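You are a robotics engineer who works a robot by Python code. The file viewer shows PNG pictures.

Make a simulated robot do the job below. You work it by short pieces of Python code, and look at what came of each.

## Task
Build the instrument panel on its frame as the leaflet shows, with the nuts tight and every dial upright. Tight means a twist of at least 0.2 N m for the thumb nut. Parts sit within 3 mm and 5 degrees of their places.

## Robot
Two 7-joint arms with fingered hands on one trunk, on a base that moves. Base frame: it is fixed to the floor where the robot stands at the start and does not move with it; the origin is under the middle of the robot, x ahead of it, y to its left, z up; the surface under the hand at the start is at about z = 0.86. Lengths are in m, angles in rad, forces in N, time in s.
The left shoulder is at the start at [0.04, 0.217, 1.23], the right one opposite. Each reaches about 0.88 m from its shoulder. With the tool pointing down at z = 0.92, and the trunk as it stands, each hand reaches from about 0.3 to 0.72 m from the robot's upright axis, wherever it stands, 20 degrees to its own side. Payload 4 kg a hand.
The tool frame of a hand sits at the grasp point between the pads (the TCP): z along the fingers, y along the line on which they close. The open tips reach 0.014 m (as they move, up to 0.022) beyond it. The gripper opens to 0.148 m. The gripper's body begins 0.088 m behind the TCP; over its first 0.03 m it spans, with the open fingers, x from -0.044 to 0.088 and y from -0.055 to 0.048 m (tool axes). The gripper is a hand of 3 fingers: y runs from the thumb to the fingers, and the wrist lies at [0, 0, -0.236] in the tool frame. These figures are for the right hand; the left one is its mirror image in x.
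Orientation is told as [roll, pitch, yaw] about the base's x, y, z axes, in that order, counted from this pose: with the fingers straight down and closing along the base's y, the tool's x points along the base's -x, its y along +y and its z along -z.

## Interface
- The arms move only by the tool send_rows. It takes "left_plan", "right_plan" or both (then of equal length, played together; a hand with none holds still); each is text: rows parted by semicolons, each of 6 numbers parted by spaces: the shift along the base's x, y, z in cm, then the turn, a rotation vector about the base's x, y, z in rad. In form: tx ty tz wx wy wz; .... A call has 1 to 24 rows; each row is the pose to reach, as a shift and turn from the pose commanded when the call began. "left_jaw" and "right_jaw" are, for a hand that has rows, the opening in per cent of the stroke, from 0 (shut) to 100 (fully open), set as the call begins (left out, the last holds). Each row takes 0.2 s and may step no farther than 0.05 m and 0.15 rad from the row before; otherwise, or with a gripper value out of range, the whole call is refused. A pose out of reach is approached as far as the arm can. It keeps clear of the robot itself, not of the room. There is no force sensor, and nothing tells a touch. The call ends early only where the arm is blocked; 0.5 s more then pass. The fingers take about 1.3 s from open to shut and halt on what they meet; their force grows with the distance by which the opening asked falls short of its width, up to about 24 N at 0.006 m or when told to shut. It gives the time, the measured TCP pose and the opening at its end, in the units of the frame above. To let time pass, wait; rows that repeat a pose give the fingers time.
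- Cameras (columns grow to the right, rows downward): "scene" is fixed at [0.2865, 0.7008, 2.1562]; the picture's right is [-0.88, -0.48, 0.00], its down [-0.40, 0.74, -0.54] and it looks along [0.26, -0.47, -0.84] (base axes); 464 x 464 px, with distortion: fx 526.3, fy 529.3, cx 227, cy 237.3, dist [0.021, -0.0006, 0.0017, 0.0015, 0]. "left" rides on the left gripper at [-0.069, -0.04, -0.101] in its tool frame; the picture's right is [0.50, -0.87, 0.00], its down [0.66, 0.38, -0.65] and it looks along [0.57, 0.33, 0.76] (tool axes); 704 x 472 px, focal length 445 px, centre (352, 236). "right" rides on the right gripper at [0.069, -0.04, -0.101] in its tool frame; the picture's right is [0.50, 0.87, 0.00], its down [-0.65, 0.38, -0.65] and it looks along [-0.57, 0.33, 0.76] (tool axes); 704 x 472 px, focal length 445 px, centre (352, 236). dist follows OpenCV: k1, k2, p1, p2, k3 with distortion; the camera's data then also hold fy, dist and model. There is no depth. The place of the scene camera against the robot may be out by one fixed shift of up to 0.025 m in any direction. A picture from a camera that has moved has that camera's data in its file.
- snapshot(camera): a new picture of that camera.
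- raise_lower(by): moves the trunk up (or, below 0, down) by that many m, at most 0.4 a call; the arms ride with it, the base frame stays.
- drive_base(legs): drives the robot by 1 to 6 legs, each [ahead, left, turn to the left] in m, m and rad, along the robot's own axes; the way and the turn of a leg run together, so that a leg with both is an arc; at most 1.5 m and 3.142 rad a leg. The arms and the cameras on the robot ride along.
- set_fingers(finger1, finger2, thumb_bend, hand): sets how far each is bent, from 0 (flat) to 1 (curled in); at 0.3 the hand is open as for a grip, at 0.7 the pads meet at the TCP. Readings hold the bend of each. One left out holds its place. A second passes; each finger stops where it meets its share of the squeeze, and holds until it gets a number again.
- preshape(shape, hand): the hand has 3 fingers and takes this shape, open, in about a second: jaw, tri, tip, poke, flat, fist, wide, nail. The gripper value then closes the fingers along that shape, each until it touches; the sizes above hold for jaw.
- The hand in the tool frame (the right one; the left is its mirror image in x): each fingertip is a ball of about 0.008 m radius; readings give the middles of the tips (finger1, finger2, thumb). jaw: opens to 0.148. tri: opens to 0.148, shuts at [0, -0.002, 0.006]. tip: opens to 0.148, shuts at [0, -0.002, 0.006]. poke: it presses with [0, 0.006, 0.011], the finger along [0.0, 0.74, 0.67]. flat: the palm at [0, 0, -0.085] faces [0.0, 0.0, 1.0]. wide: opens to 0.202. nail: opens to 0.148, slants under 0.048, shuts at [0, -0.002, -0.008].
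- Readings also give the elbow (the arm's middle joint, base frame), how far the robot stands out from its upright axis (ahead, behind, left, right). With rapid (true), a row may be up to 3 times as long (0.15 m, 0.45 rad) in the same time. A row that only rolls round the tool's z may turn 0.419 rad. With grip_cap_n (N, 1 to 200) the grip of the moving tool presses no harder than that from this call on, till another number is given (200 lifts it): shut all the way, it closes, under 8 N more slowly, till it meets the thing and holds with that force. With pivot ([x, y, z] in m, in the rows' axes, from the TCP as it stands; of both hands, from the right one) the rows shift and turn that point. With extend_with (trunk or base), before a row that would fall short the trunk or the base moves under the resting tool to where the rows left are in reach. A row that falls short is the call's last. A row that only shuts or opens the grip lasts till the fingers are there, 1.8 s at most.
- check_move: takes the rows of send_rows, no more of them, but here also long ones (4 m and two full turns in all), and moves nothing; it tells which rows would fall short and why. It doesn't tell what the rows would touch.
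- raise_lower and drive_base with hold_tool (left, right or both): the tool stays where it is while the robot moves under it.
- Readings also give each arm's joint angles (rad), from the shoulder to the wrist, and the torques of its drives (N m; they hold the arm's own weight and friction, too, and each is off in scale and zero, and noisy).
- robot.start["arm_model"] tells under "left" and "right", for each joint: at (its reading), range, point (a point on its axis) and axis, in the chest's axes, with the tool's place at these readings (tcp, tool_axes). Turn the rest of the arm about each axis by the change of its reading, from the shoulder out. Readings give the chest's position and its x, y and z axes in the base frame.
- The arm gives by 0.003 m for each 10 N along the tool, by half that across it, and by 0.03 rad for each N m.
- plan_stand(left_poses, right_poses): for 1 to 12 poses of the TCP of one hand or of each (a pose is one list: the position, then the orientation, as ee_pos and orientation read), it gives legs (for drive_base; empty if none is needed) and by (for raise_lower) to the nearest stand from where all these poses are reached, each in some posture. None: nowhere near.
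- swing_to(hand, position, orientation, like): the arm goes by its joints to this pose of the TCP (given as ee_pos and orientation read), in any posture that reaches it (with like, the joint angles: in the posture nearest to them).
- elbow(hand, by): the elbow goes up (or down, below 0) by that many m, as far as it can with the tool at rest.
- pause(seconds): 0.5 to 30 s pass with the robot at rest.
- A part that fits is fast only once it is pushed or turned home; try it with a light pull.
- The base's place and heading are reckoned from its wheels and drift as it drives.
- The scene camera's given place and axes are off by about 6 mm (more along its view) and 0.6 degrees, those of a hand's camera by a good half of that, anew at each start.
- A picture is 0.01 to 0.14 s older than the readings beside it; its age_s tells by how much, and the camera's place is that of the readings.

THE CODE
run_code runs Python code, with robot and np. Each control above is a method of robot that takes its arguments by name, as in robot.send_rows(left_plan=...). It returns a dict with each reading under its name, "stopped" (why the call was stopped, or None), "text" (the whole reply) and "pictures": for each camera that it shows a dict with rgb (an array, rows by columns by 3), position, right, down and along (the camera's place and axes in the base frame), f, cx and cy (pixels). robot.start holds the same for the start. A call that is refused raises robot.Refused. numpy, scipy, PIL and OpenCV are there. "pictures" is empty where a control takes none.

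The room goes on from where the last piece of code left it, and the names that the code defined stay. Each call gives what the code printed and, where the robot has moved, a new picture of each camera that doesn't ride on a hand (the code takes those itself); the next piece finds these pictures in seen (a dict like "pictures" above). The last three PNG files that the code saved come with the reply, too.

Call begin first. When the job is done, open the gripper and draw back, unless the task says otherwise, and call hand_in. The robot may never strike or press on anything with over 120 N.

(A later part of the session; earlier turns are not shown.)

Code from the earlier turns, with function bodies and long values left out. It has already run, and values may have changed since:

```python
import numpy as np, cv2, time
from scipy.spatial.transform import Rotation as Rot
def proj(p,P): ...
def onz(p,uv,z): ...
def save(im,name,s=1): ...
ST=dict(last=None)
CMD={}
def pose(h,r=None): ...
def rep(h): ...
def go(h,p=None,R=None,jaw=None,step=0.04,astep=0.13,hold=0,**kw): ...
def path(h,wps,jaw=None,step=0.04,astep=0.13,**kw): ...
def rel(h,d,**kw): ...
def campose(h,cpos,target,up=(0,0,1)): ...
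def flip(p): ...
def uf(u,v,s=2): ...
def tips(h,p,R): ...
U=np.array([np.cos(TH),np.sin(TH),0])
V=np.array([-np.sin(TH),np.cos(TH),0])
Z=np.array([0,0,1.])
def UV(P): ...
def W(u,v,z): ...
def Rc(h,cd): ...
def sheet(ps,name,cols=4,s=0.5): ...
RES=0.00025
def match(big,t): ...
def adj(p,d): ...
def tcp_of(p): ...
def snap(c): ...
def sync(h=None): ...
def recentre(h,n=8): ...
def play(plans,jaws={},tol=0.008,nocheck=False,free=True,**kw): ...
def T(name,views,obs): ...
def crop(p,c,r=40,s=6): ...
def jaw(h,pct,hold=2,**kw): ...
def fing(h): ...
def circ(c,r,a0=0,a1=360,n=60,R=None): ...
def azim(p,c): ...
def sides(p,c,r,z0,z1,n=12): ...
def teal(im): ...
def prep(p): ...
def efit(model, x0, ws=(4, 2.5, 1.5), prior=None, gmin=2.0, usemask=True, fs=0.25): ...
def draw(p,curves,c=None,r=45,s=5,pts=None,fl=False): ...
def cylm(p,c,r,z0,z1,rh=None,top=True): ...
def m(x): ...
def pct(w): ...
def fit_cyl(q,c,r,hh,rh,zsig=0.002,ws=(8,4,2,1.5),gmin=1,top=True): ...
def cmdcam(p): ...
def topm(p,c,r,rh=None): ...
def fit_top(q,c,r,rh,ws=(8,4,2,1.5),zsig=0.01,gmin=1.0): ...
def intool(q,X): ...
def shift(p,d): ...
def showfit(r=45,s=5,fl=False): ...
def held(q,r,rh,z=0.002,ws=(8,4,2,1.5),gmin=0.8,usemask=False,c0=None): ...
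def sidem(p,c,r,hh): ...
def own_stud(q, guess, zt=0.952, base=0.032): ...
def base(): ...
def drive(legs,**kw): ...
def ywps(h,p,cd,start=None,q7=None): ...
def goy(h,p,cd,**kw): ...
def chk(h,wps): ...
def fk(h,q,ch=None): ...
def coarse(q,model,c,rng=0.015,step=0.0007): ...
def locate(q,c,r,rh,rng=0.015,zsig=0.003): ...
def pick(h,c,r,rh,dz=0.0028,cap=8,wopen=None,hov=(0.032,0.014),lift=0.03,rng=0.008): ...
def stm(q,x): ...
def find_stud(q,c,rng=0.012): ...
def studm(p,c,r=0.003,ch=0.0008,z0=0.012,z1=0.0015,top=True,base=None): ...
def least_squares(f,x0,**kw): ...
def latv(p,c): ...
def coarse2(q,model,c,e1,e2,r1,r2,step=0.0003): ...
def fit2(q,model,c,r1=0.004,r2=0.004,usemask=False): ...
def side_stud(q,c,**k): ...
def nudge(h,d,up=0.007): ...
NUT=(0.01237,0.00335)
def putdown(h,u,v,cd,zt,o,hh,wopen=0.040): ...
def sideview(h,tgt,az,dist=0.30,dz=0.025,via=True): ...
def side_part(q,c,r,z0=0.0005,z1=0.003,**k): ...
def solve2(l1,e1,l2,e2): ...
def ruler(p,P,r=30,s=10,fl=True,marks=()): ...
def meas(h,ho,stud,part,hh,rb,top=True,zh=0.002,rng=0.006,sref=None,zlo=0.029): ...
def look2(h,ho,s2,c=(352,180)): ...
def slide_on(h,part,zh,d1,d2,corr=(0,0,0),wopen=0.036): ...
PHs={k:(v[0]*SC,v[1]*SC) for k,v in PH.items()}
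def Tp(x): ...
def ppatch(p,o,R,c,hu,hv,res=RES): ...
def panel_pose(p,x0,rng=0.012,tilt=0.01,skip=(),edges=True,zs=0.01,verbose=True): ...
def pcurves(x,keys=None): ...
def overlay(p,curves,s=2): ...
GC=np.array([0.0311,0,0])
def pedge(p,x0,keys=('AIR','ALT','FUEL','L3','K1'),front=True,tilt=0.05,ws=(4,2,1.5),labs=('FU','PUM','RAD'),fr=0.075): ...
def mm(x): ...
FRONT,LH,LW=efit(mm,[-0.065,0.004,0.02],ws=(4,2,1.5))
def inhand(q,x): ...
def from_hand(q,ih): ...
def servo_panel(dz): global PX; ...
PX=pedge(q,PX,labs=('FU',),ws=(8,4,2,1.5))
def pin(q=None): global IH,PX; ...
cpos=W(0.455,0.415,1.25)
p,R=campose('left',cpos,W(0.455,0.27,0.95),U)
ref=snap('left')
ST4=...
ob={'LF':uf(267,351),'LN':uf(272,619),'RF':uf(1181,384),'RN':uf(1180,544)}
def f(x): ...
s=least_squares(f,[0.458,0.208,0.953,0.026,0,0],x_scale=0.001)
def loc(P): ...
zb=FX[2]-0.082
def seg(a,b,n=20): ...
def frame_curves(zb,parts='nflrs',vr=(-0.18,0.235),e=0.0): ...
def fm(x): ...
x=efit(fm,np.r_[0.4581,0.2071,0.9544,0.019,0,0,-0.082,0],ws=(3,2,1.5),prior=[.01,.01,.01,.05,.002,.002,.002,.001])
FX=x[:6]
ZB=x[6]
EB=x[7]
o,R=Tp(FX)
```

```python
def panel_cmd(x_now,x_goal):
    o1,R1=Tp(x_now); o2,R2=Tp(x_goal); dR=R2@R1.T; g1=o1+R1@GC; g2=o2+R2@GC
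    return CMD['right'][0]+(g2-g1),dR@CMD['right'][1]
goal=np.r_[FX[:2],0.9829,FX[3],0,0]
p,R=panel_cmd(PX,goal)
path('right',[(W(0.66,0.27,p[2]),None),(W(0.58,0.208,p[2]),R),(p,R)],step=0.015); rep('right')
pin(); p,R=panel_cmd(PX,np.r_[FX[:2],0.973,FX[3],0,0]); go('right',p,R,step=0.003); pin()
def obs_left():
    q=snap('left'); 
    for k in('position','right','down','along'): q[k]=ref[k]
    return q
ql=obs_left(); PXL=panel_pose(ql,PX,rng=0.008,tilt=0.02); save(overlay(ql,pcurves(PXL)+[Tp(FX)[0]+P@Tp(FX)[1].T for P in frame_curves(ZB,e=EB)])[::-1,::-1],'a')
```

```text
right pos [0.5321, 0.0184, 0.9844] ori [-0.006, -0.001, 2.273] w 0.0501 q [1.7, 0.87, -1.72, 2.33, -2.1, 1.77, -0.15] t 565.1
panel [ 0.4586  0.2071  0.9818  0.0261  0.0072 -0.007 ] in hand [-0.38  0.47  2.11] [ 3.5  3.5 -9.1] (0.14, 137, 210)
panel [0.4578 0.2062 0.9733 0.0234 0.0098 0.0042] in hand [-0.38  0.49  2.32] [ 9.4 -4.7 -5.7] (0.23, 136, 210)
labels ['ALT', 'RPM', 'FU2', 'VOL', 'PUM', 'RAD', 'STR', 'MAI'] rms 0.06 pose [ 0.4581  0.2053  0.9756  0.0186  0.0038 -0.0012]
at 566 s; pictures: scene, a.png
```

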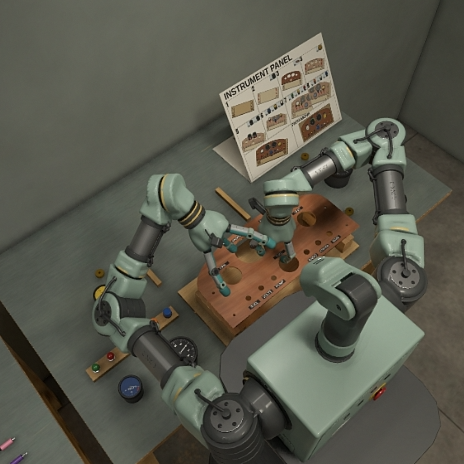

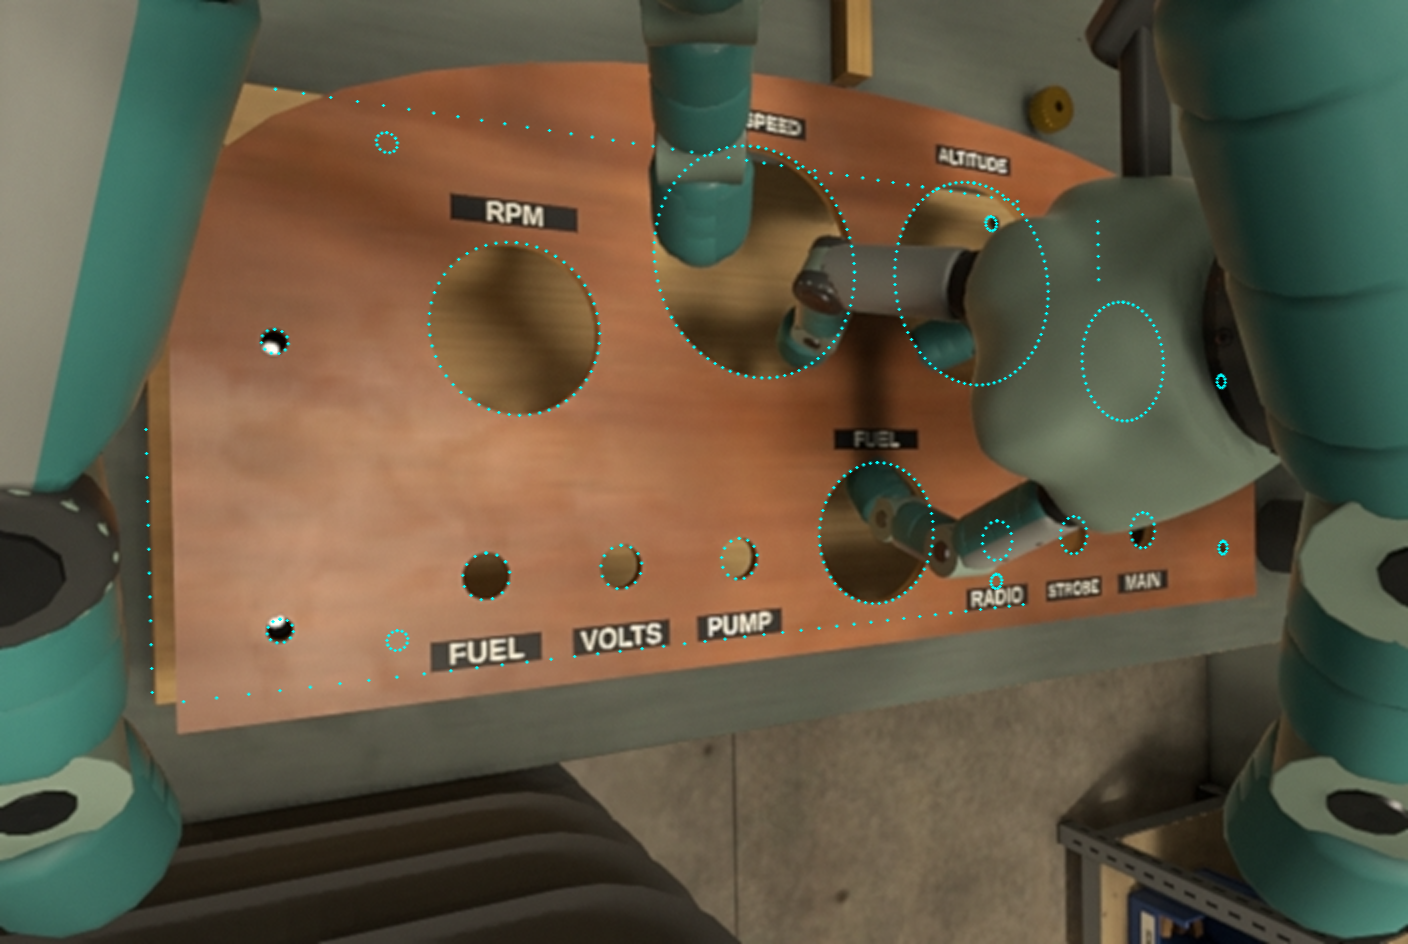

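```python
def g1(im): return cv2.GaussianBlur(np.log(im.astype(np.float32).mean(2)+20),(0,0),0.7)
def pmatch(a,b,uv,r=10,rng=5):
    u,v=int(round(uv[0])),int(round(uv[1])); A=cv2.resize(g1(a['rgb'])[v-r:v+r+1,u-r:u+r+1],None,fx=4,fy=4,interpolation=cv2.INTER_CUBIC); B=cv2.resize(g1(b['rgb'])[v-r-rng:v+r+rng+1,u-r-rng:u+r+rng+1],None,fx=4,fy=4,interpolation=cv2.INTER_CUBIC)
    m=match(B,A); 
    return None if m is None else (np.array([u,v]),np.array([u-m[1]/RES/4,v-m[0]/RES/4]),m[2])
STAT=[(uf(1048,110),0.872,14),(uf(707,749),0.0,8),(uf(840,897),0.0,12),(uf(1070,832),0.3,12),(uf(1208,790),0.0,10)]
of,Rf=Tp(FX)
tab=[onz(ref,uf(*a),0.859) for a in [(300,802),(560,763),(900,707),(1240,650)]]
x=efit(lambda x:[(ref,seg(W(x[0],0.30,0.859),W(x[1],-0.15,0.859),50))],[tab[1]@U,tab[3]@U],ws=(5,3,1.5)); TE=seg(W(x[0],0.30,0.859),W(x[1],-0.15,0.859),50); print(x,efit.q)
def register(q,verbose=True):
    pts=[]
    for uv,z,r in STAT:
        m=pmatch(ref,q,uv,r)
        if m and m[2]>0.8: pts.append((onz(ref,m[0],z),m[1]))
    cur=[of+seg([-.077,.245+EB,ZB],[.02,.245+EB,ZB],16)@Rf.T,of+seg([.15+EB,.185,ZB],[.15+EB,.205,ZB],6)@Rf.T,TE]
    d=efit(lambda d:[(adj(q,d),P) for P in cur],np.zeros(6),ws=(3,2),prior=[.0015]*3+[.003]*3); T_=efit.last[1]
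    def f(d):
        p=adj(q,d); return np.r_[np.concatenate([proj(p,X)-uv for X,uv in pts])/0.15,np.concatenate([((proj(p,P)-E)*n).sum(1)[ok] for P,(E,n,ok) in zip(cur,T_)])/0.4,d/np.array([.001]*3+[.003]*3)]
    s=least_squares(f,d,loss='soft_l1',x_scale=0.001)
    if verbose: print('reg',len(pts),(s.x*1000).round(2),'res',np.abs(f(s.x)[:2*len(pts)]*0.15).round(2))
    return adj(q,s.x)
prep(ql)
def offsets(x):
    o,R=Tp(x); out={}
    for k,c in ST4.items(): out[k]=(Rf.T@(o+R@(c-[0,0,0.006])-(of+Rf@c))*1000).round(1).tolist()
    return out
def panel_obs():
    global PXL
    q=obs_left(); prep(q); q=register(q); PXL=panel_pose(q,PXL,rng=0.008,tilt=0.02,skip=('AIR','HEAT'),verbose=False)
    def m(x):
        o,R=Tp(x); return [(q,circ(o+R@PHs[k][0],PHs[k][1],a0,a1,n,R)) for k,a0,a1,n in [('LF',0,345,20),('LN',0,345,20),('RPM',10,170,30),('L1',10,170,14),('L2',10,170,14),('L3',10,170,14),('FUEL',20,160,20),('ALT',20,100,20),('RN',20,160,8)]]+[(q,o+seg([FRONT,.22,0],[FRONT,-.22,0],60)@R.T)]
    x2=efit(m,PXL,ws=(2,1.5),prior=[.002,.002,.001,.01,.004,.004]); print('lab ',offsets(PXL)); print('edge',offsets(x2),efit.q)
    o,R=Tp(x2); ims=[draw(q,[circ(o+R@ST4[k],0.0033,n=24),circ(of+Rf@ST4[k],0.0019,n=10)],proj(q,o+R@ST4[k]),15,12,fl=True) for k in('LF','LN','RN')]
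    return q,(x2+PXL)/2,ims
q,xm,ims=panel_obs(); sheet(ims,'a',3,1)
```

```text
[0.32666565 0.33543062] (0.12, 50, 50)
reg 5 [ 0.91 -0.63  0.19 -0.72  0.45  0.5 ] res [0.24 0.1  0.03 0.53 0.02 0.08 0.15 0.04 0.37 0.01]
lab  {'LF': [-0.3, -1.1, 14.6], 'LN': [-0.3, -0.9, 14.5], 'RF': [-1.3, -1.1, 11.3], 'RN': [-1.3, -0.9, 11.2]}
edge {'LF': [-0.2, -1.0, 14.5], 'LN': [-0.2, -0.8, 14.5], 'RF': [-1.5, -1.0, 11.2], 'RN': [-1.5, -0.8, 11.2]} (0.14, 216, 220)
at 566 s; pictures: a.png
```

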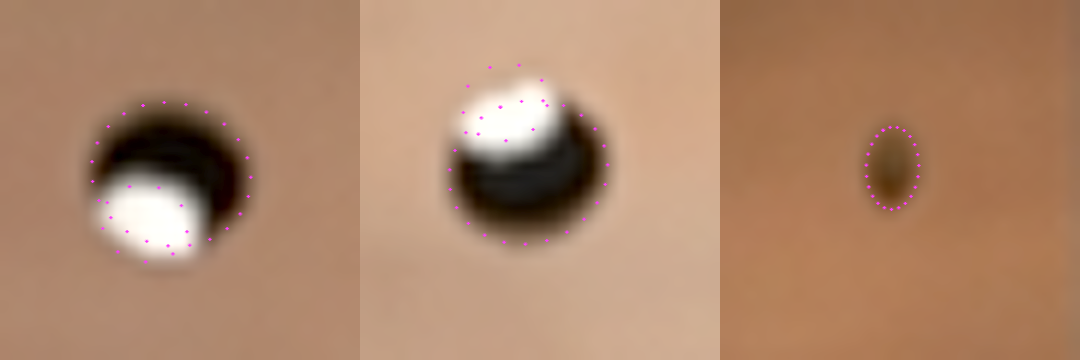

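```python
def fgoal(gl,gr):
    Q=np.array([U,V,Z])@Rf@Rot.from_rotvec([(gl-gr)/0.41,0,0]).as_matrix(); o=of+Rf@np.array([0,0,0.006+(gl+gr)/2])
    yaw=np.arctan2(Q[1,0]-Q[0,1],Q[0,0]+Q[1,1]); rv=Rot.from_matrix(Q@Rot.from_rotvec([0,0,-yaw]).as_matrix()).as_rotvec()
    return np.r_[o@U,o@V,o[2],yaw,rv[0],rv[1]]
p,R=panel_cmd(xm,fgoal(0.0035,0.0055)); path('right',[(p+[0,0,0.004],R),(p,R)],step=0.002)
PXL=fgoal(0.0035,0.0055); q,xm,ims=panel_obs(); pin(); sheet(ims,'a',3,1)
```

```text
reg 5 [ 0.85 -0.65  0.23 -0.87  0.49  0.54] res [0.29 0.19 0.03 0.56 0.04 0.12 0.16 0.08 0.35 0.02]
lab  {'LF': [0.6, -0.1, 4.4], 'LN': [0.6, 0.1, 4.2], 'RF': [-0.5, -0.1, 5.7], 'RN': [-0.5, 0.1, 5.5]}
edge {'LF': [0.6, -0.2, 3.9], 'LN': [0.6, 0.1, 3.9], 'RF': [-0.5, -0.1, 5.4], 'RN': [-0.5, 0.1, 5.5]} (0.13, 214, 220)
panel [ 0.459   0.2079  0.965   0.0228 -0.0005  0.0027] in hand [-0.29  0.45  2.17] [10.2 -4.  -5.3] (0.24, 136, 210)
at 567 s; pictures: scene, a.png
```

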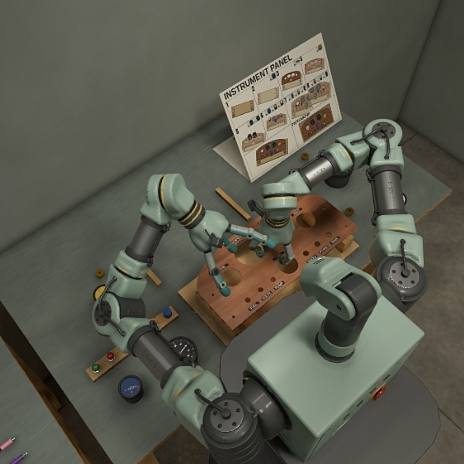

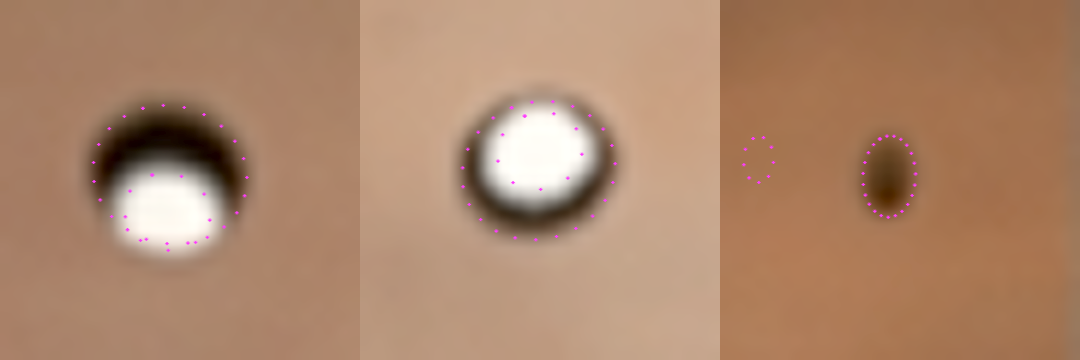

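```python
go('right',CMD['right'][0]+[0,0,-0.005],Rot.from_rotvec([0,0,0.002]).as_matrix()@CMD['right'][1],step=0.001,free=False)
PXL=fgoal(-0.001,0.0005); q,xm,ims=panel_obs(); pin(); sheet(ims,'a',3,1)
```

```text
reg 4 [ 0.68 -0.64  0.12 -0.73  0.73  0.37] res [0.02 0.5  0.09 0.11 0.14 0.05 0.37 0.1 ]
lab  {'LF': [2.5, -0.1, -0.7], 'LN': [2.5, 0.9, -0.9], 'RF': [-2.6, -0.0, 1.8], 'RN': [-2.6, 1.0, 1.7]}
edge {'LF': [2.5, -0.1, -1.4], 'LN': [2.5, 0.9, -1.1], 'RF': [-2.7, -0.1, 1.3], 'RN': [-2.7, 1.0, 1.6]} (0.13, 217, 220)
panel [ 0.4588  0.2082  0.9599  0.0122 -0.0048  0.0037] in hand [-0.47  0.28  2.22] [ 6.6 -2.7  4.5] (0.14, 135, 210)
at 569 s; pictures: scene, a.png
```

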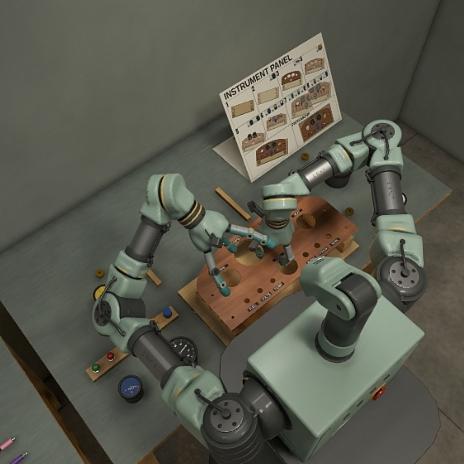

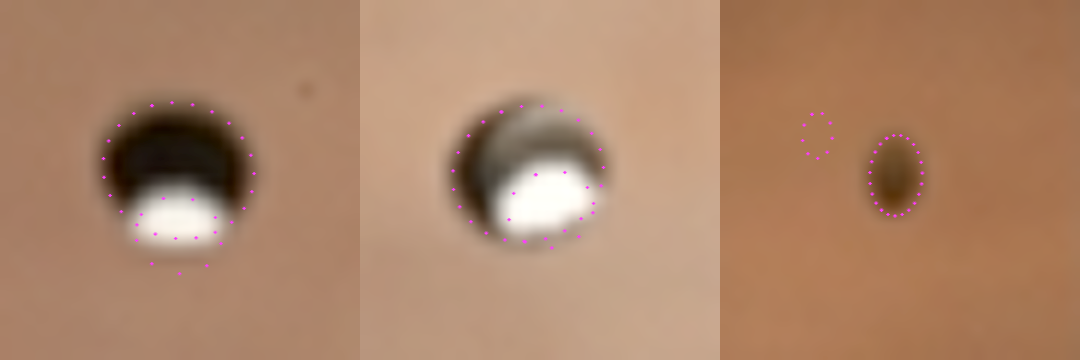

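```python
def turn(a,dz=0,d=(0,0),n=4):
    p0,R0_=CMD['right']; rows=[(p0+(W(d[0],d[1],dz))*i/n,Rot.from_rotvec([0,0,a*i/n]).as_matrix()@R0_) for i in range(1,n+1)]
    play({'right':rows},free=False)
turn(0.011,-0.0005,(0,-0.0003))
q,xm,ims=panel_obs(); pin(); sheet(ims,'a',3,1)
```

```text
reg 4 [ 0.92 -0.77  0.26 -1.1   0.39  0.8 ] res [0.05 0.43 0.03 0.16 0.11 0.09 0.29 0.06]
lab  {'LF': [0.4, -0.4, -3.0], 'LN': [0.4, -0.4, -3.2], 'RF': [0.3, -0.4, 0.9], 'RN': [0.3, -0.4, 0.7]}
edge {'LF': [0.5, -0.5, -3.6], 'LN': [0.5, -0.5, -3.4], 'RF': [0.1, -0.5, 0.4], 'RN': [0.1, -0.4, 0.7]} (0.13, 204, 220)
panel [ 0.4588  0.2072  0.9597  0.0291 -0.007   0.0049] in hand [-0.44  0.29  2.2 ] [12.3 -6.   4.7] (0.15, 135, 210)
at 570 s; pictures: scene, a.png
```

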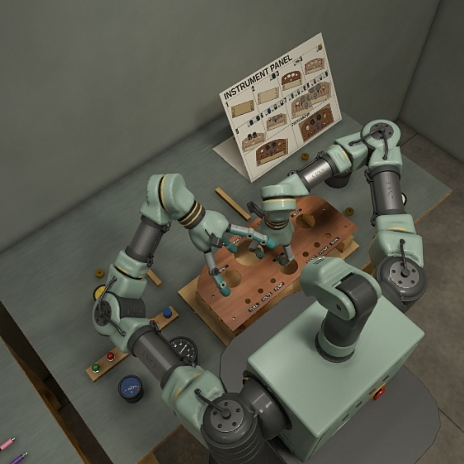

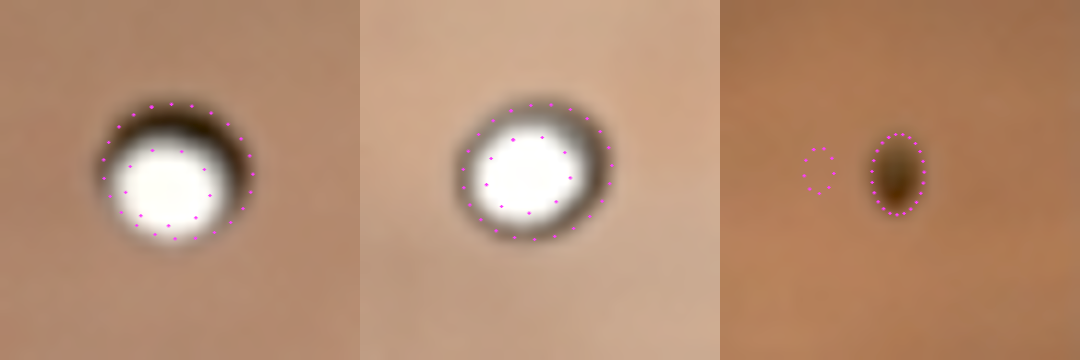

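```python
turn(0,-0.004,(-0.0001,0.0002),n=3)
PXL=fgoal(-0.007,-0.003); q,xm,ims=panel_obs(); pin(); sheet(ims,'a',3,1)
```

```text
reg 4 [ 0.84 -0.7   0.23 -0.87  0.53  0.72] res [0.06 0.39 0.05 0.15 0.09 0.05 0.44 0.03]
lab  {'LF': [-0.2, -0.3, -8.6], 'LN': [-0.2, -0.5, -9.1], 'RF': [0.7, -0.2, -1.7], 'RN': [0.7, -0.4, -2.3]}
edge {'LF': [-0.2, -0.4, -9.4], 'LN': [-0.2, -0.6, -9.5], 'RF': [0.5, -0.4, -2.1], 'RN': [0.5, -0.5, -2.2]} (0.12, 194, 220)
panel [ 0.4589  0.2084  0.9553  0.0276 -0.0153 -0.0025] in hand [-0.59  0.29  2.22] [8.8 2.9 8. ] (0.15, 135, 210)
at 571 s; pictures: scene, a.png
```

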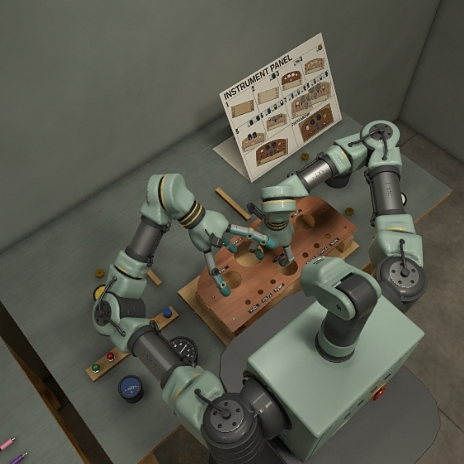

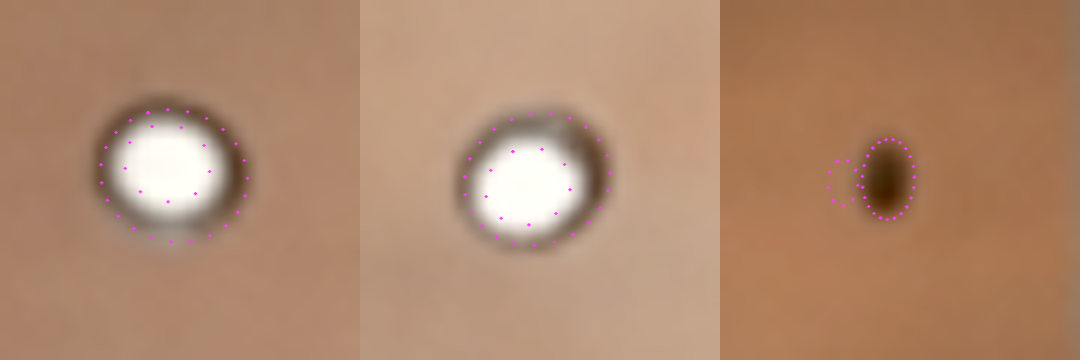

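```python
go('right',CMD['right'][0]+W(-0.0002,0.0002,-0.002),Rot.from_rotvec(U*0.012+Z*-0.003).as_matrix()@CMD['right'][1],step=0.0006,free=False)
PXL=fgoal(-0.009,-0.006); q,xm,ims=panel_obs(); pin(); sheet(ims,'a',3,1)
```

```text
reg 4 [ 0.67 -0.59  0.13 -0.68  0.77  0.25] res [0.08 0.44 0.   0.07 0.15 0.05 0.37 0.12]
lab  {'LF': [-0.6, 0.1, -8.2], 'LN': [-0.6, -0.1, -8.8], 'RF': [0.4, 0.2, -4.8], 'RN': [0.4, -0.1, -5.4]}
edge {'LF': [-0.5, 0.1, -8.6], 'LN': [-0.5, -0.1, -8.8], 'RF': [0.3, 0.1, -5.4], 'RN': [0.3, -0.0, -5.7]} (0.12, 186, 220)
panel [ 0.4582  0.2078  0.9533  0.0229 -0.0051  0.0009] in hand [-0.57  0.29  2.19] [7.6 3.2 5.2] (0.13, 135, 210)
at 572 s; pictures: scene, a.png
```

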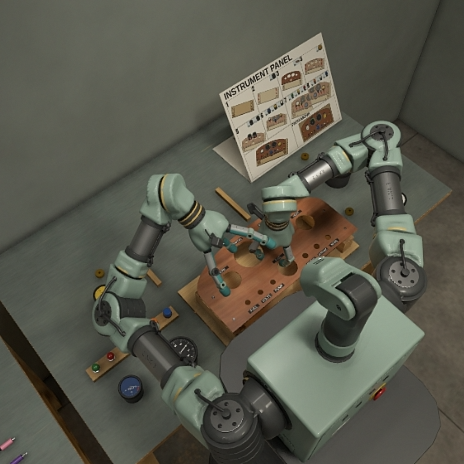

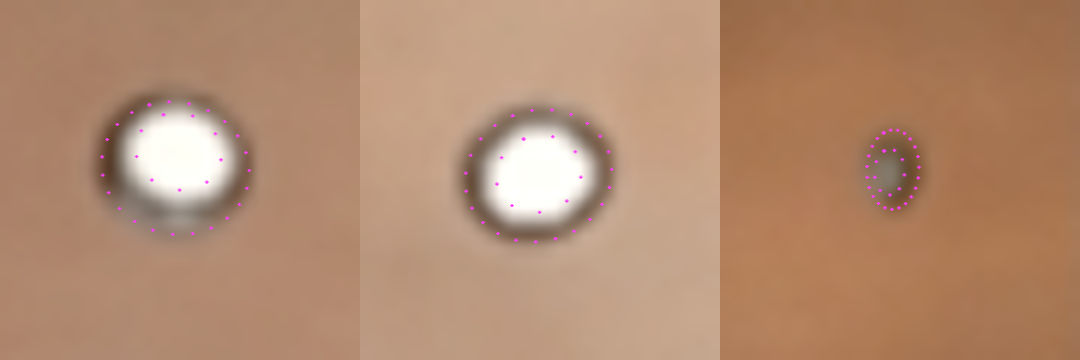

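```python
go('right',CMD['right'][0]+W(0.0001,0,-0.0108),Rot.from_rotvec(U*0.006).as_matrix()@CMD['right'][1],step=0.0015,free=False)
PXL=fgoal(-0.018,-0.018); q,xm,ims=panel_obs(); pin(); save(flip(q),'a',2)
```

```text
reg 4 [ 1.08 -0.79  0.25 -1.13  0.09  1.06] res [0.07 0.37 0.01 0.2  0.15 0.02 0.31 0.02]
lab  {'LF': [0.3, 0.4, -17.0], 'LN': [0.3, 0.5, -17.6], 'RF': [-0.5, 0.4, -17.9], 'RN': [-0.5, 0.5, -18.5]}
edge {'LF': [0.3, 0.3, -17.7], 'LN': [0.3, 0.5, -17.7], 'RF': [-0.7, 0.3, -18.0], 'RN': [-0.7, 0.5, -18.1]} (0.12, 206, 220)
panel [ 0.4586  0.2082  0.9431  0.0238  0.0032 -0.0023] in hand [-0.58  0.26  2.22] [6.  3.2 3.5] (0.13, 133, 210)
at 574 s; pictures: scene, a.png
```

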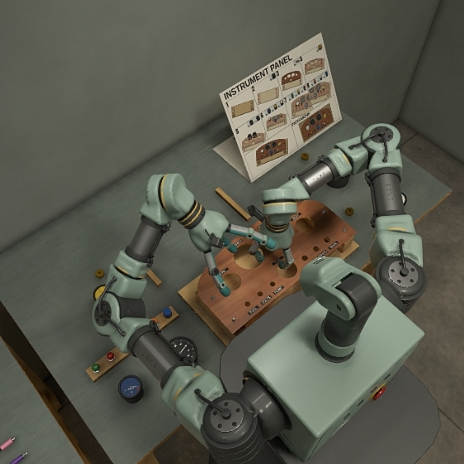

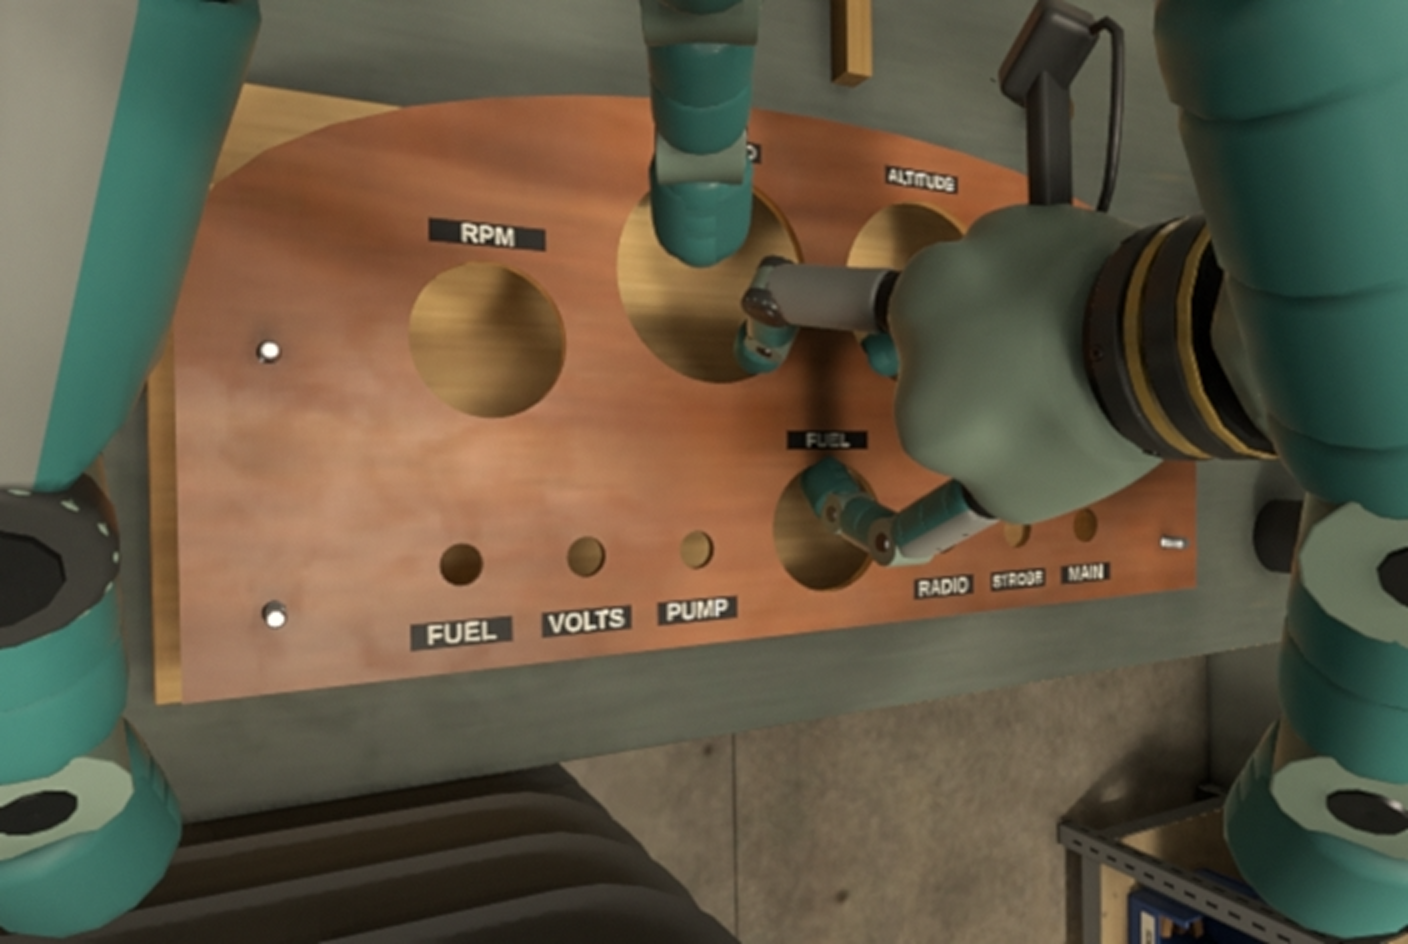

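```python
rel('right',[0,0,-0.001],free=False)
jaw('right',pct(0.068),hold=4); rel('right',[0,0,0.04],step=0.01); rel('right',W(0.03,-0.15,0.1),step=0.03)
q,xm,ims=panel_obs(); save(flip(q),'a',2); print(xm)
```

```text
reg 4 [ 0.38 -0.67  0.16 -0.37  1.14  0.04] res [0.08 0.01 0.05 0.03 0.12 0.15 0.43 0.08]
lab  {'LF': [-0.3, 0.5, -18.0], 'LN': [-0.3, 0.6, -18.2], 'RF': [-0.7, 0.5, -18.6], 'RN': [-0.7, 0.6, -18.8]}
edge {'LF': [-0.3, 0.6, -18.3], 'LN': [-0.3, 0.7, -18.2], 'RF': [-0.7, 0.6, -18.6], 'RN': [-0.7, 0.7, -18.5]} (0.13, 217, 220)
[ 0.45801149  0.2076856   0.94364408  0.01999663 -0.00267669 -0.00120686]
at 580 s; pictures: scene, a.png
```

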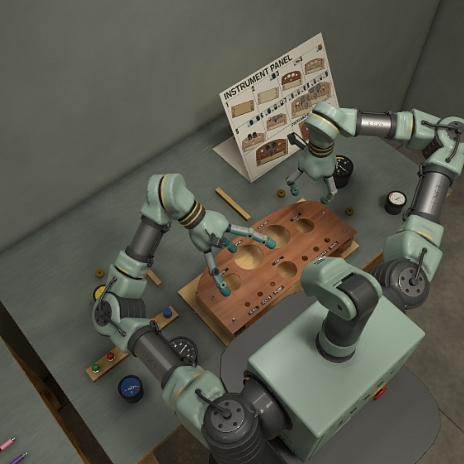

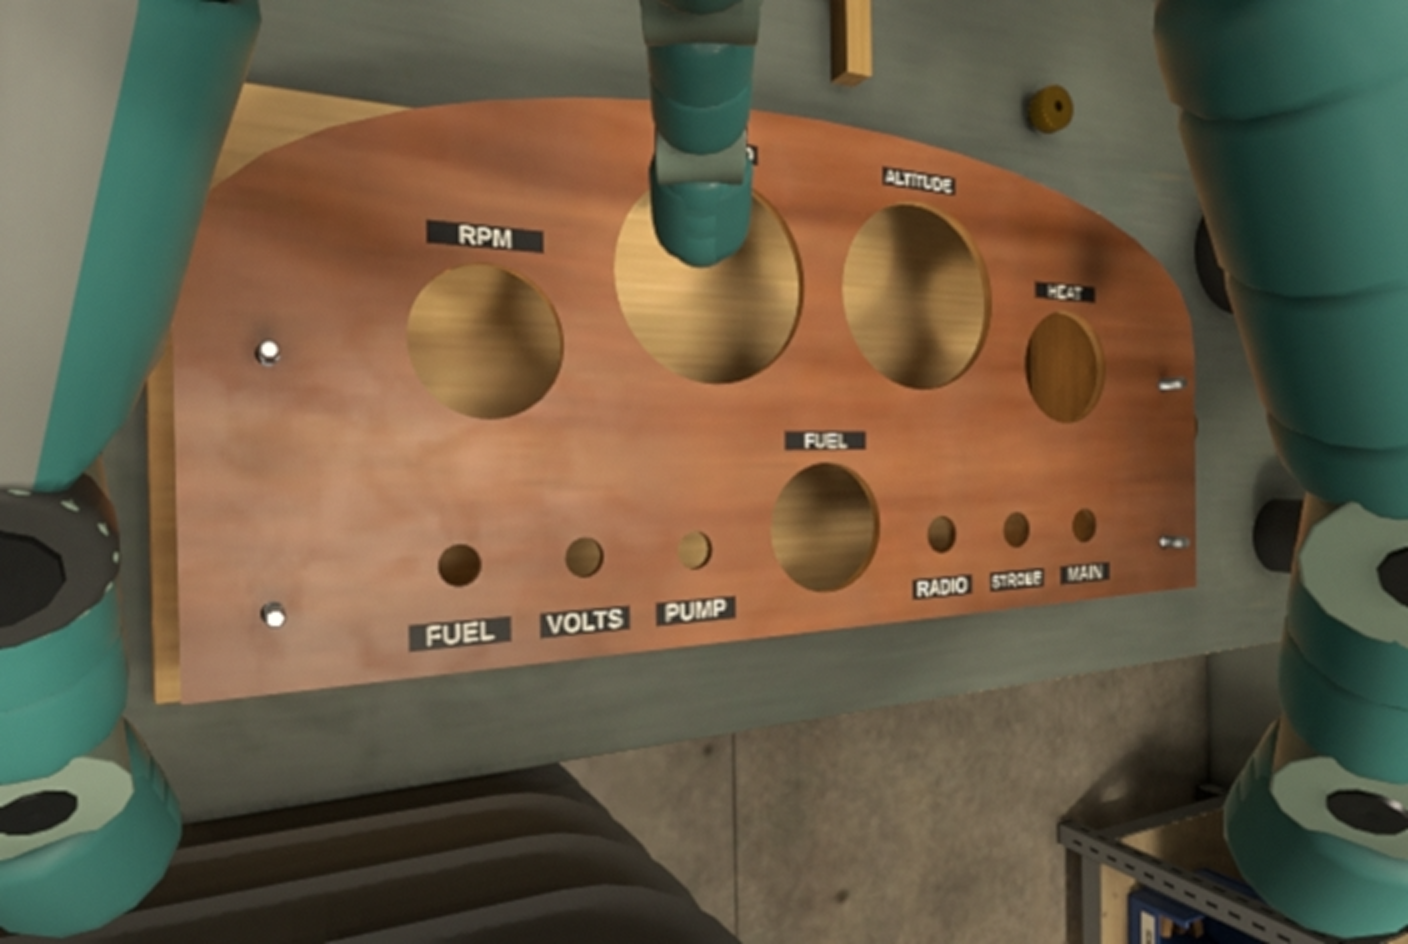

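```python
PXW=xm.copy()
go('left',W(0.50,0.52,1.15),Rc('left',170)); goy('left',W(0.52,0.56,1.12),90)
goy('right',W(0.665,0.006,1.02),-30,jaw=pct(0.042)); go('right',W(0.668,0.006,0.925),step=0.015)
q=snap('right'); x=locate(q,W(0.668,0.006,0.8705),*NUT); print(UV(x),coarse.s)
o=pick('right',[x[0],x[1],0.8705],*NUT,dz=0.003,cap=10)
```

```text
[0.6675 0.0059 0.872 ] 0.237
obj [0.6675 0.0062 0.8738] rel [  0.8   0.4 -28.5] (0.13, 93, 90) 0.241
obj [0.6678 0.0066 0.8731] rel [  0.5   0.5 -11.9] (0.26, 90, 90) 0.23
right jaw w 0.0216 bend [0.64, 0.65, 0.64] tips [[16.4, 10.7, 6.1], [-15.8, 8.9, 6.2], [0.1, -17.9, 6.0]] r [19.6 18.1 17.9]
held [ 1.25  0.21 -0.9 ] (0.31, 92, 90)
right jaw w 0.0213 bend [0.64, 0.65, 0.64] tips [[16.4, 10.7, 6.1], [-13.5, 8.7, 5.0], [0.1, -17.9, 6.0]] r [19.6 16.1 17.9]
at 595 s; pictures: scene, a.png
```

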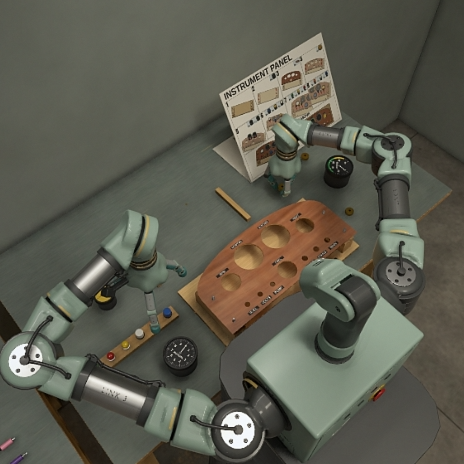

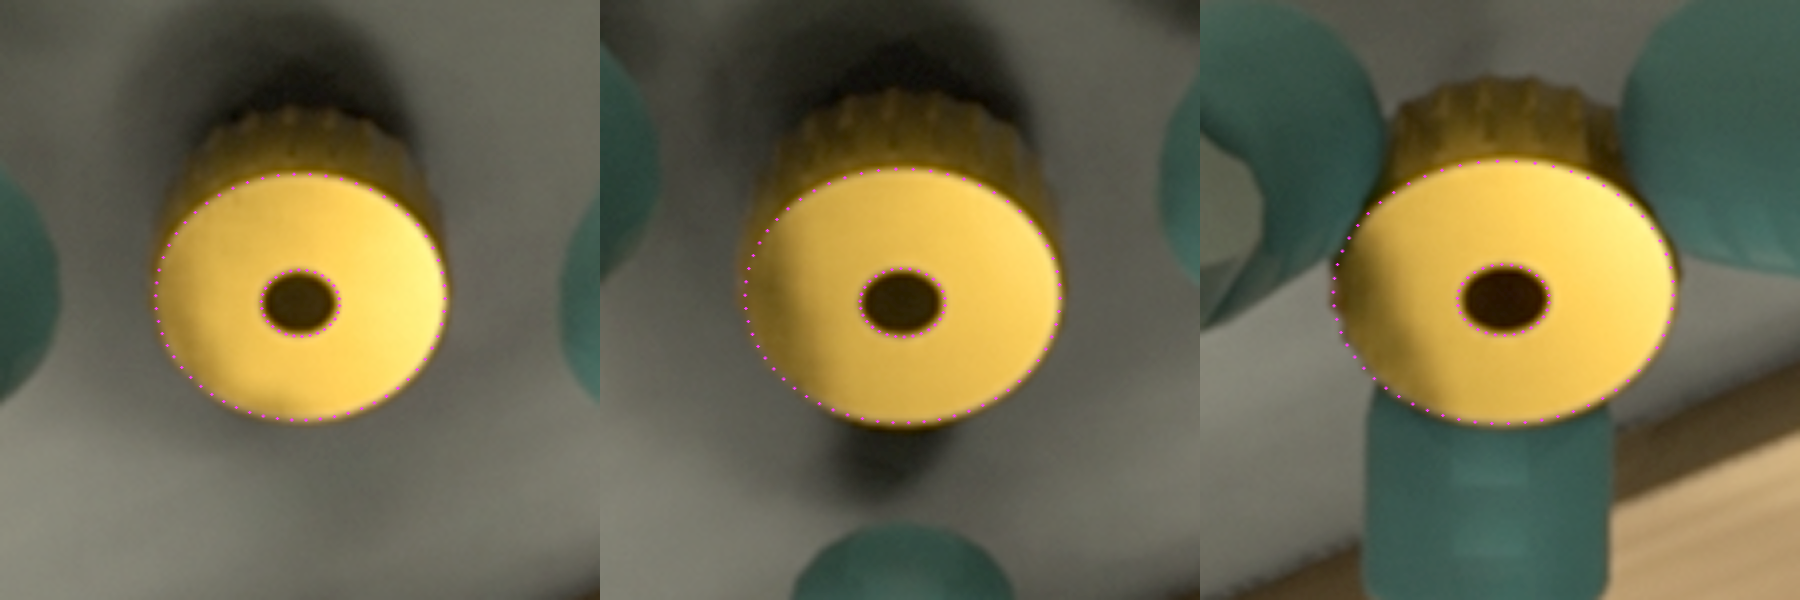

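```python
def pp(k,dz=0,x=None): o,R=Tp(PXW if x is None else x); return o+R@((ST4[k] if k in ST4 else PHs[k][0])+[0,0,dz])
go('right',CMD['right'][0]*[1,1,0]+[0,0,1.02],step=0.03)
sg=pp('RF',0.0123)
goy('right',sg+[0,0,0.06],-90,step=0.03); go('right',sg+[0,0,0.037],step=0.01); rep('right')
q=snap('right'); xr=panel_pose(q,PXW,rng=0.006,tilt=0.002); st=find_stud(q,pp('RF',0.0123,xr),0.003); print(UV(st),UV(pp('RF',0.0123,xr)),efit.q)
save(overlay(q,pcurves(xr)+[P for _,P in efit.last[0]],2),'a')
def sidehigh(h,tgt,az,dist=0.36,zc=1.025,via=True):
    a=np.radians(az); c=np.array(tgt)+W(np.cos(a),np.sin(a),0)*dist; c[2]=zc
    p,R=campose(h,c,[tgt[0],tgt[1],zc],(0,0,1)); T_=tips(h,p,R)@np.array([U,V,Z]).T; print('observer tips',T_.round(3).tolist())
    if via: goy(h,[p[0],p[1],1.11],az,jaw=100); go(h,p+[0,0,0.06],R)
    go(h,p,R,step=0.02)
sidehigh('left',sg,92); ql=snap('left'); save(crop(ql,proj(ql,sg),80,6)[::-1,::-1],'b')
```

```text
right pos [0.4703, -0.1767, 0.9914] ori [0.003, -0.002, 0.679] w 0.0215 q [1.66, 1.37, -1.62, 2.09, -2.17, 1.94, 0.62] t 599.5
labels ['AIR', 'ALT', 'HEAT', 'FU', 'RAD'] rms 0.04 pose [ 0.4588  0.2081  0.9415  0.0219 -0.0006 -0.001 ]
[0.5039 0.0033 0.954 ] [0.5032 0.004  0.954 ] (0.27, 39, 37)
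observer tips [[0.421, 0.255, 0.984], [0.496, 0.176, 1.077], [0.564, 0.26, 0.984]]
at 605 s; pictures: scene, a.png, b.png
```

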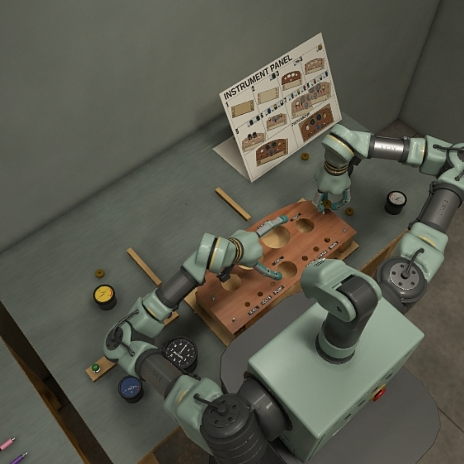

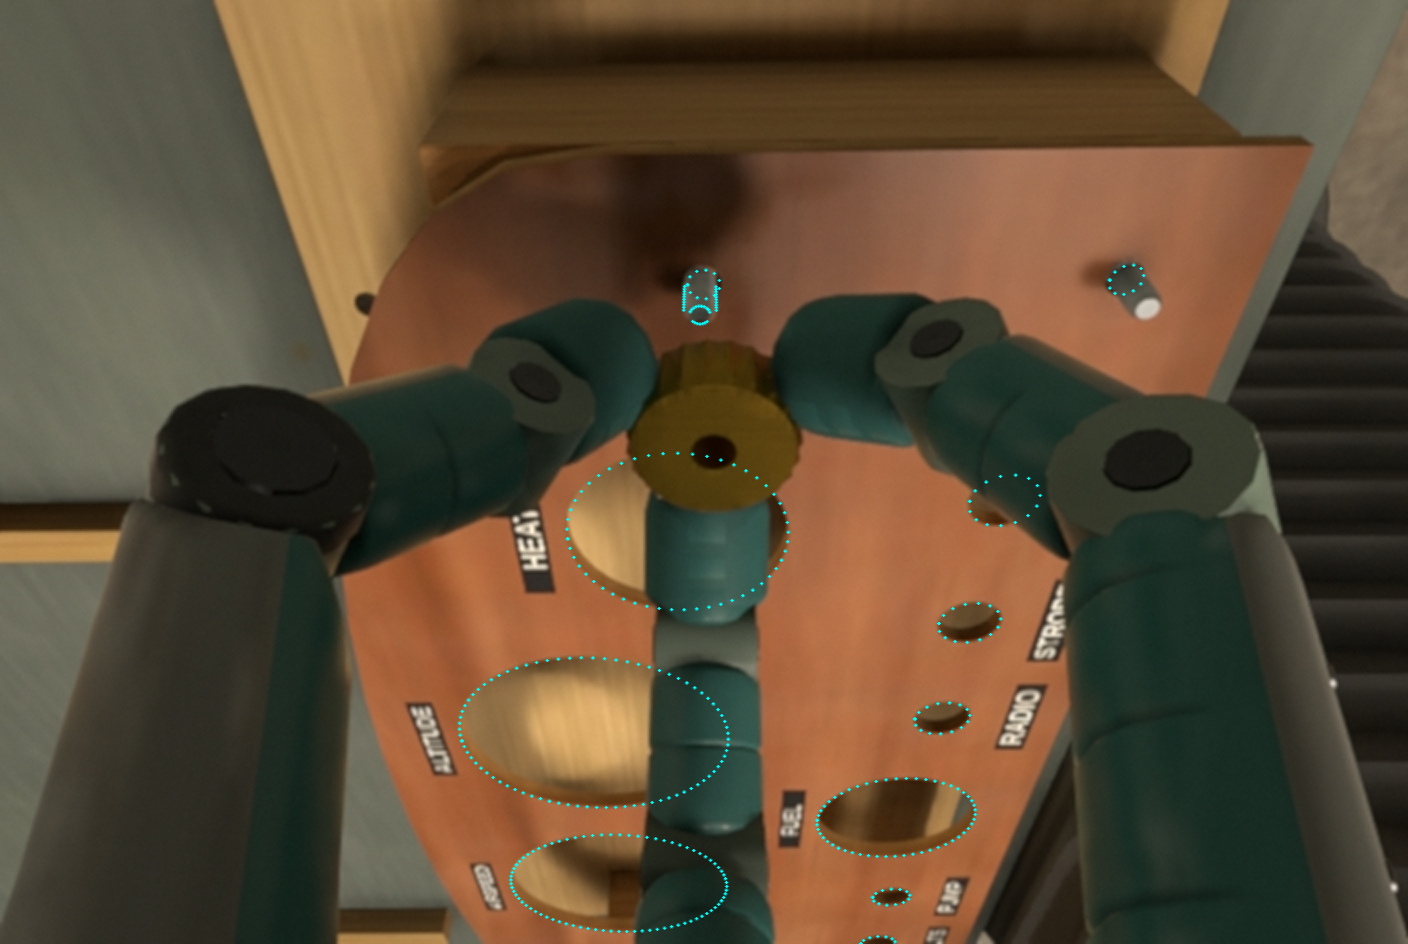

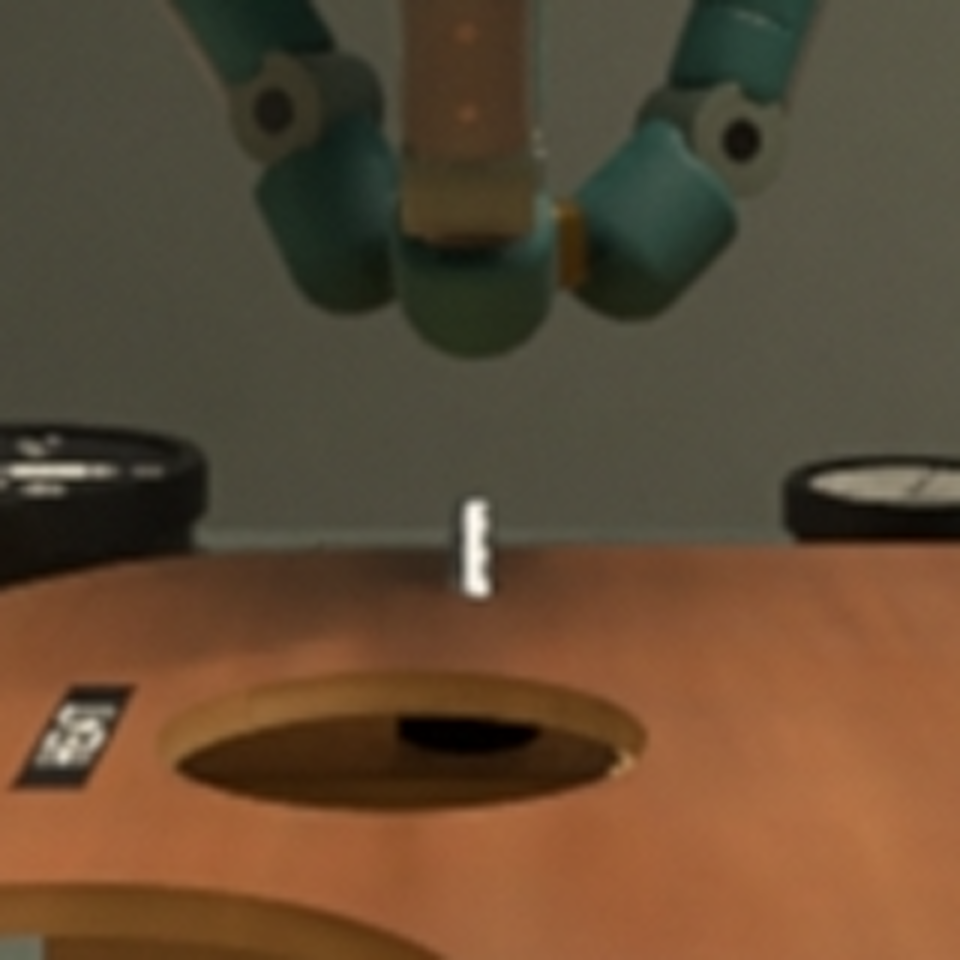

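```python
sxa=held(q,*NUT,z=0); oa=intool(q,sxa); print('held',oa*1000,efit.q,'nut-stud',UV(sxa-st)*1000)
def spin(h,ang,dz=0,o=None,astep=0.3,**kw):
    # turn about the vertical through the point o (tool frame)
    p0,R0_=CMD[h]; o=np.zeros(3) if o is None else np.array(o); c=p0+R0_@o; n=max(1,int(np.ceil(abs(ang)/astep)))
    rows=[]
    for i in range(1,n+1):
        R=Rot.from_rotvec([0,0,ang*i/n]).as_matrix()@R0_; rows.append((c-R@o+[0,0,dz*i/n],R))
    return rows
play({'right':spin('right',np.radians(62),o=oa,astep=0.14)})
q=snap('right'); ql=snap('left')
st2=find_stud(q,st,0.003); oc=efit.last[0]; sx=held(q,*NUT,z=0); print('held',intool(q,sx)*1000,efit.q,'nut-stud',UV(sx-st2)*1000,'lat',(sx-st2)@latv(q,st2)*1000,UV(latv(q,st2)))
sheet([draw(q,[P for _,P in oc+efit.last[0]],(352,190),75,5),draw(ql,[],proj(ql,sg+[0,0,0.012]),37,10,fl=True)[:750,:750].copy() if 0 else cv2.resize(draw(ql,[],proj(ql,sg+[0,0,0.012]),37,10,fl=True),(750,750))],'a',2,1)
```

```text
held [-0.61953426  1.03211749  1.05127082] (0.14, 85, 90) nut-stud [-2.2  1.4 36.7]
held [-0.07224814  0.86584208  0.41679249] (0.15, 90, 90) nut-stud [-1.4 -0.1 38.2] lat 0.7164293134671895 [-0.4521 -0.892   0.    ]
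at 607 s; pictures: scene, a.png
```

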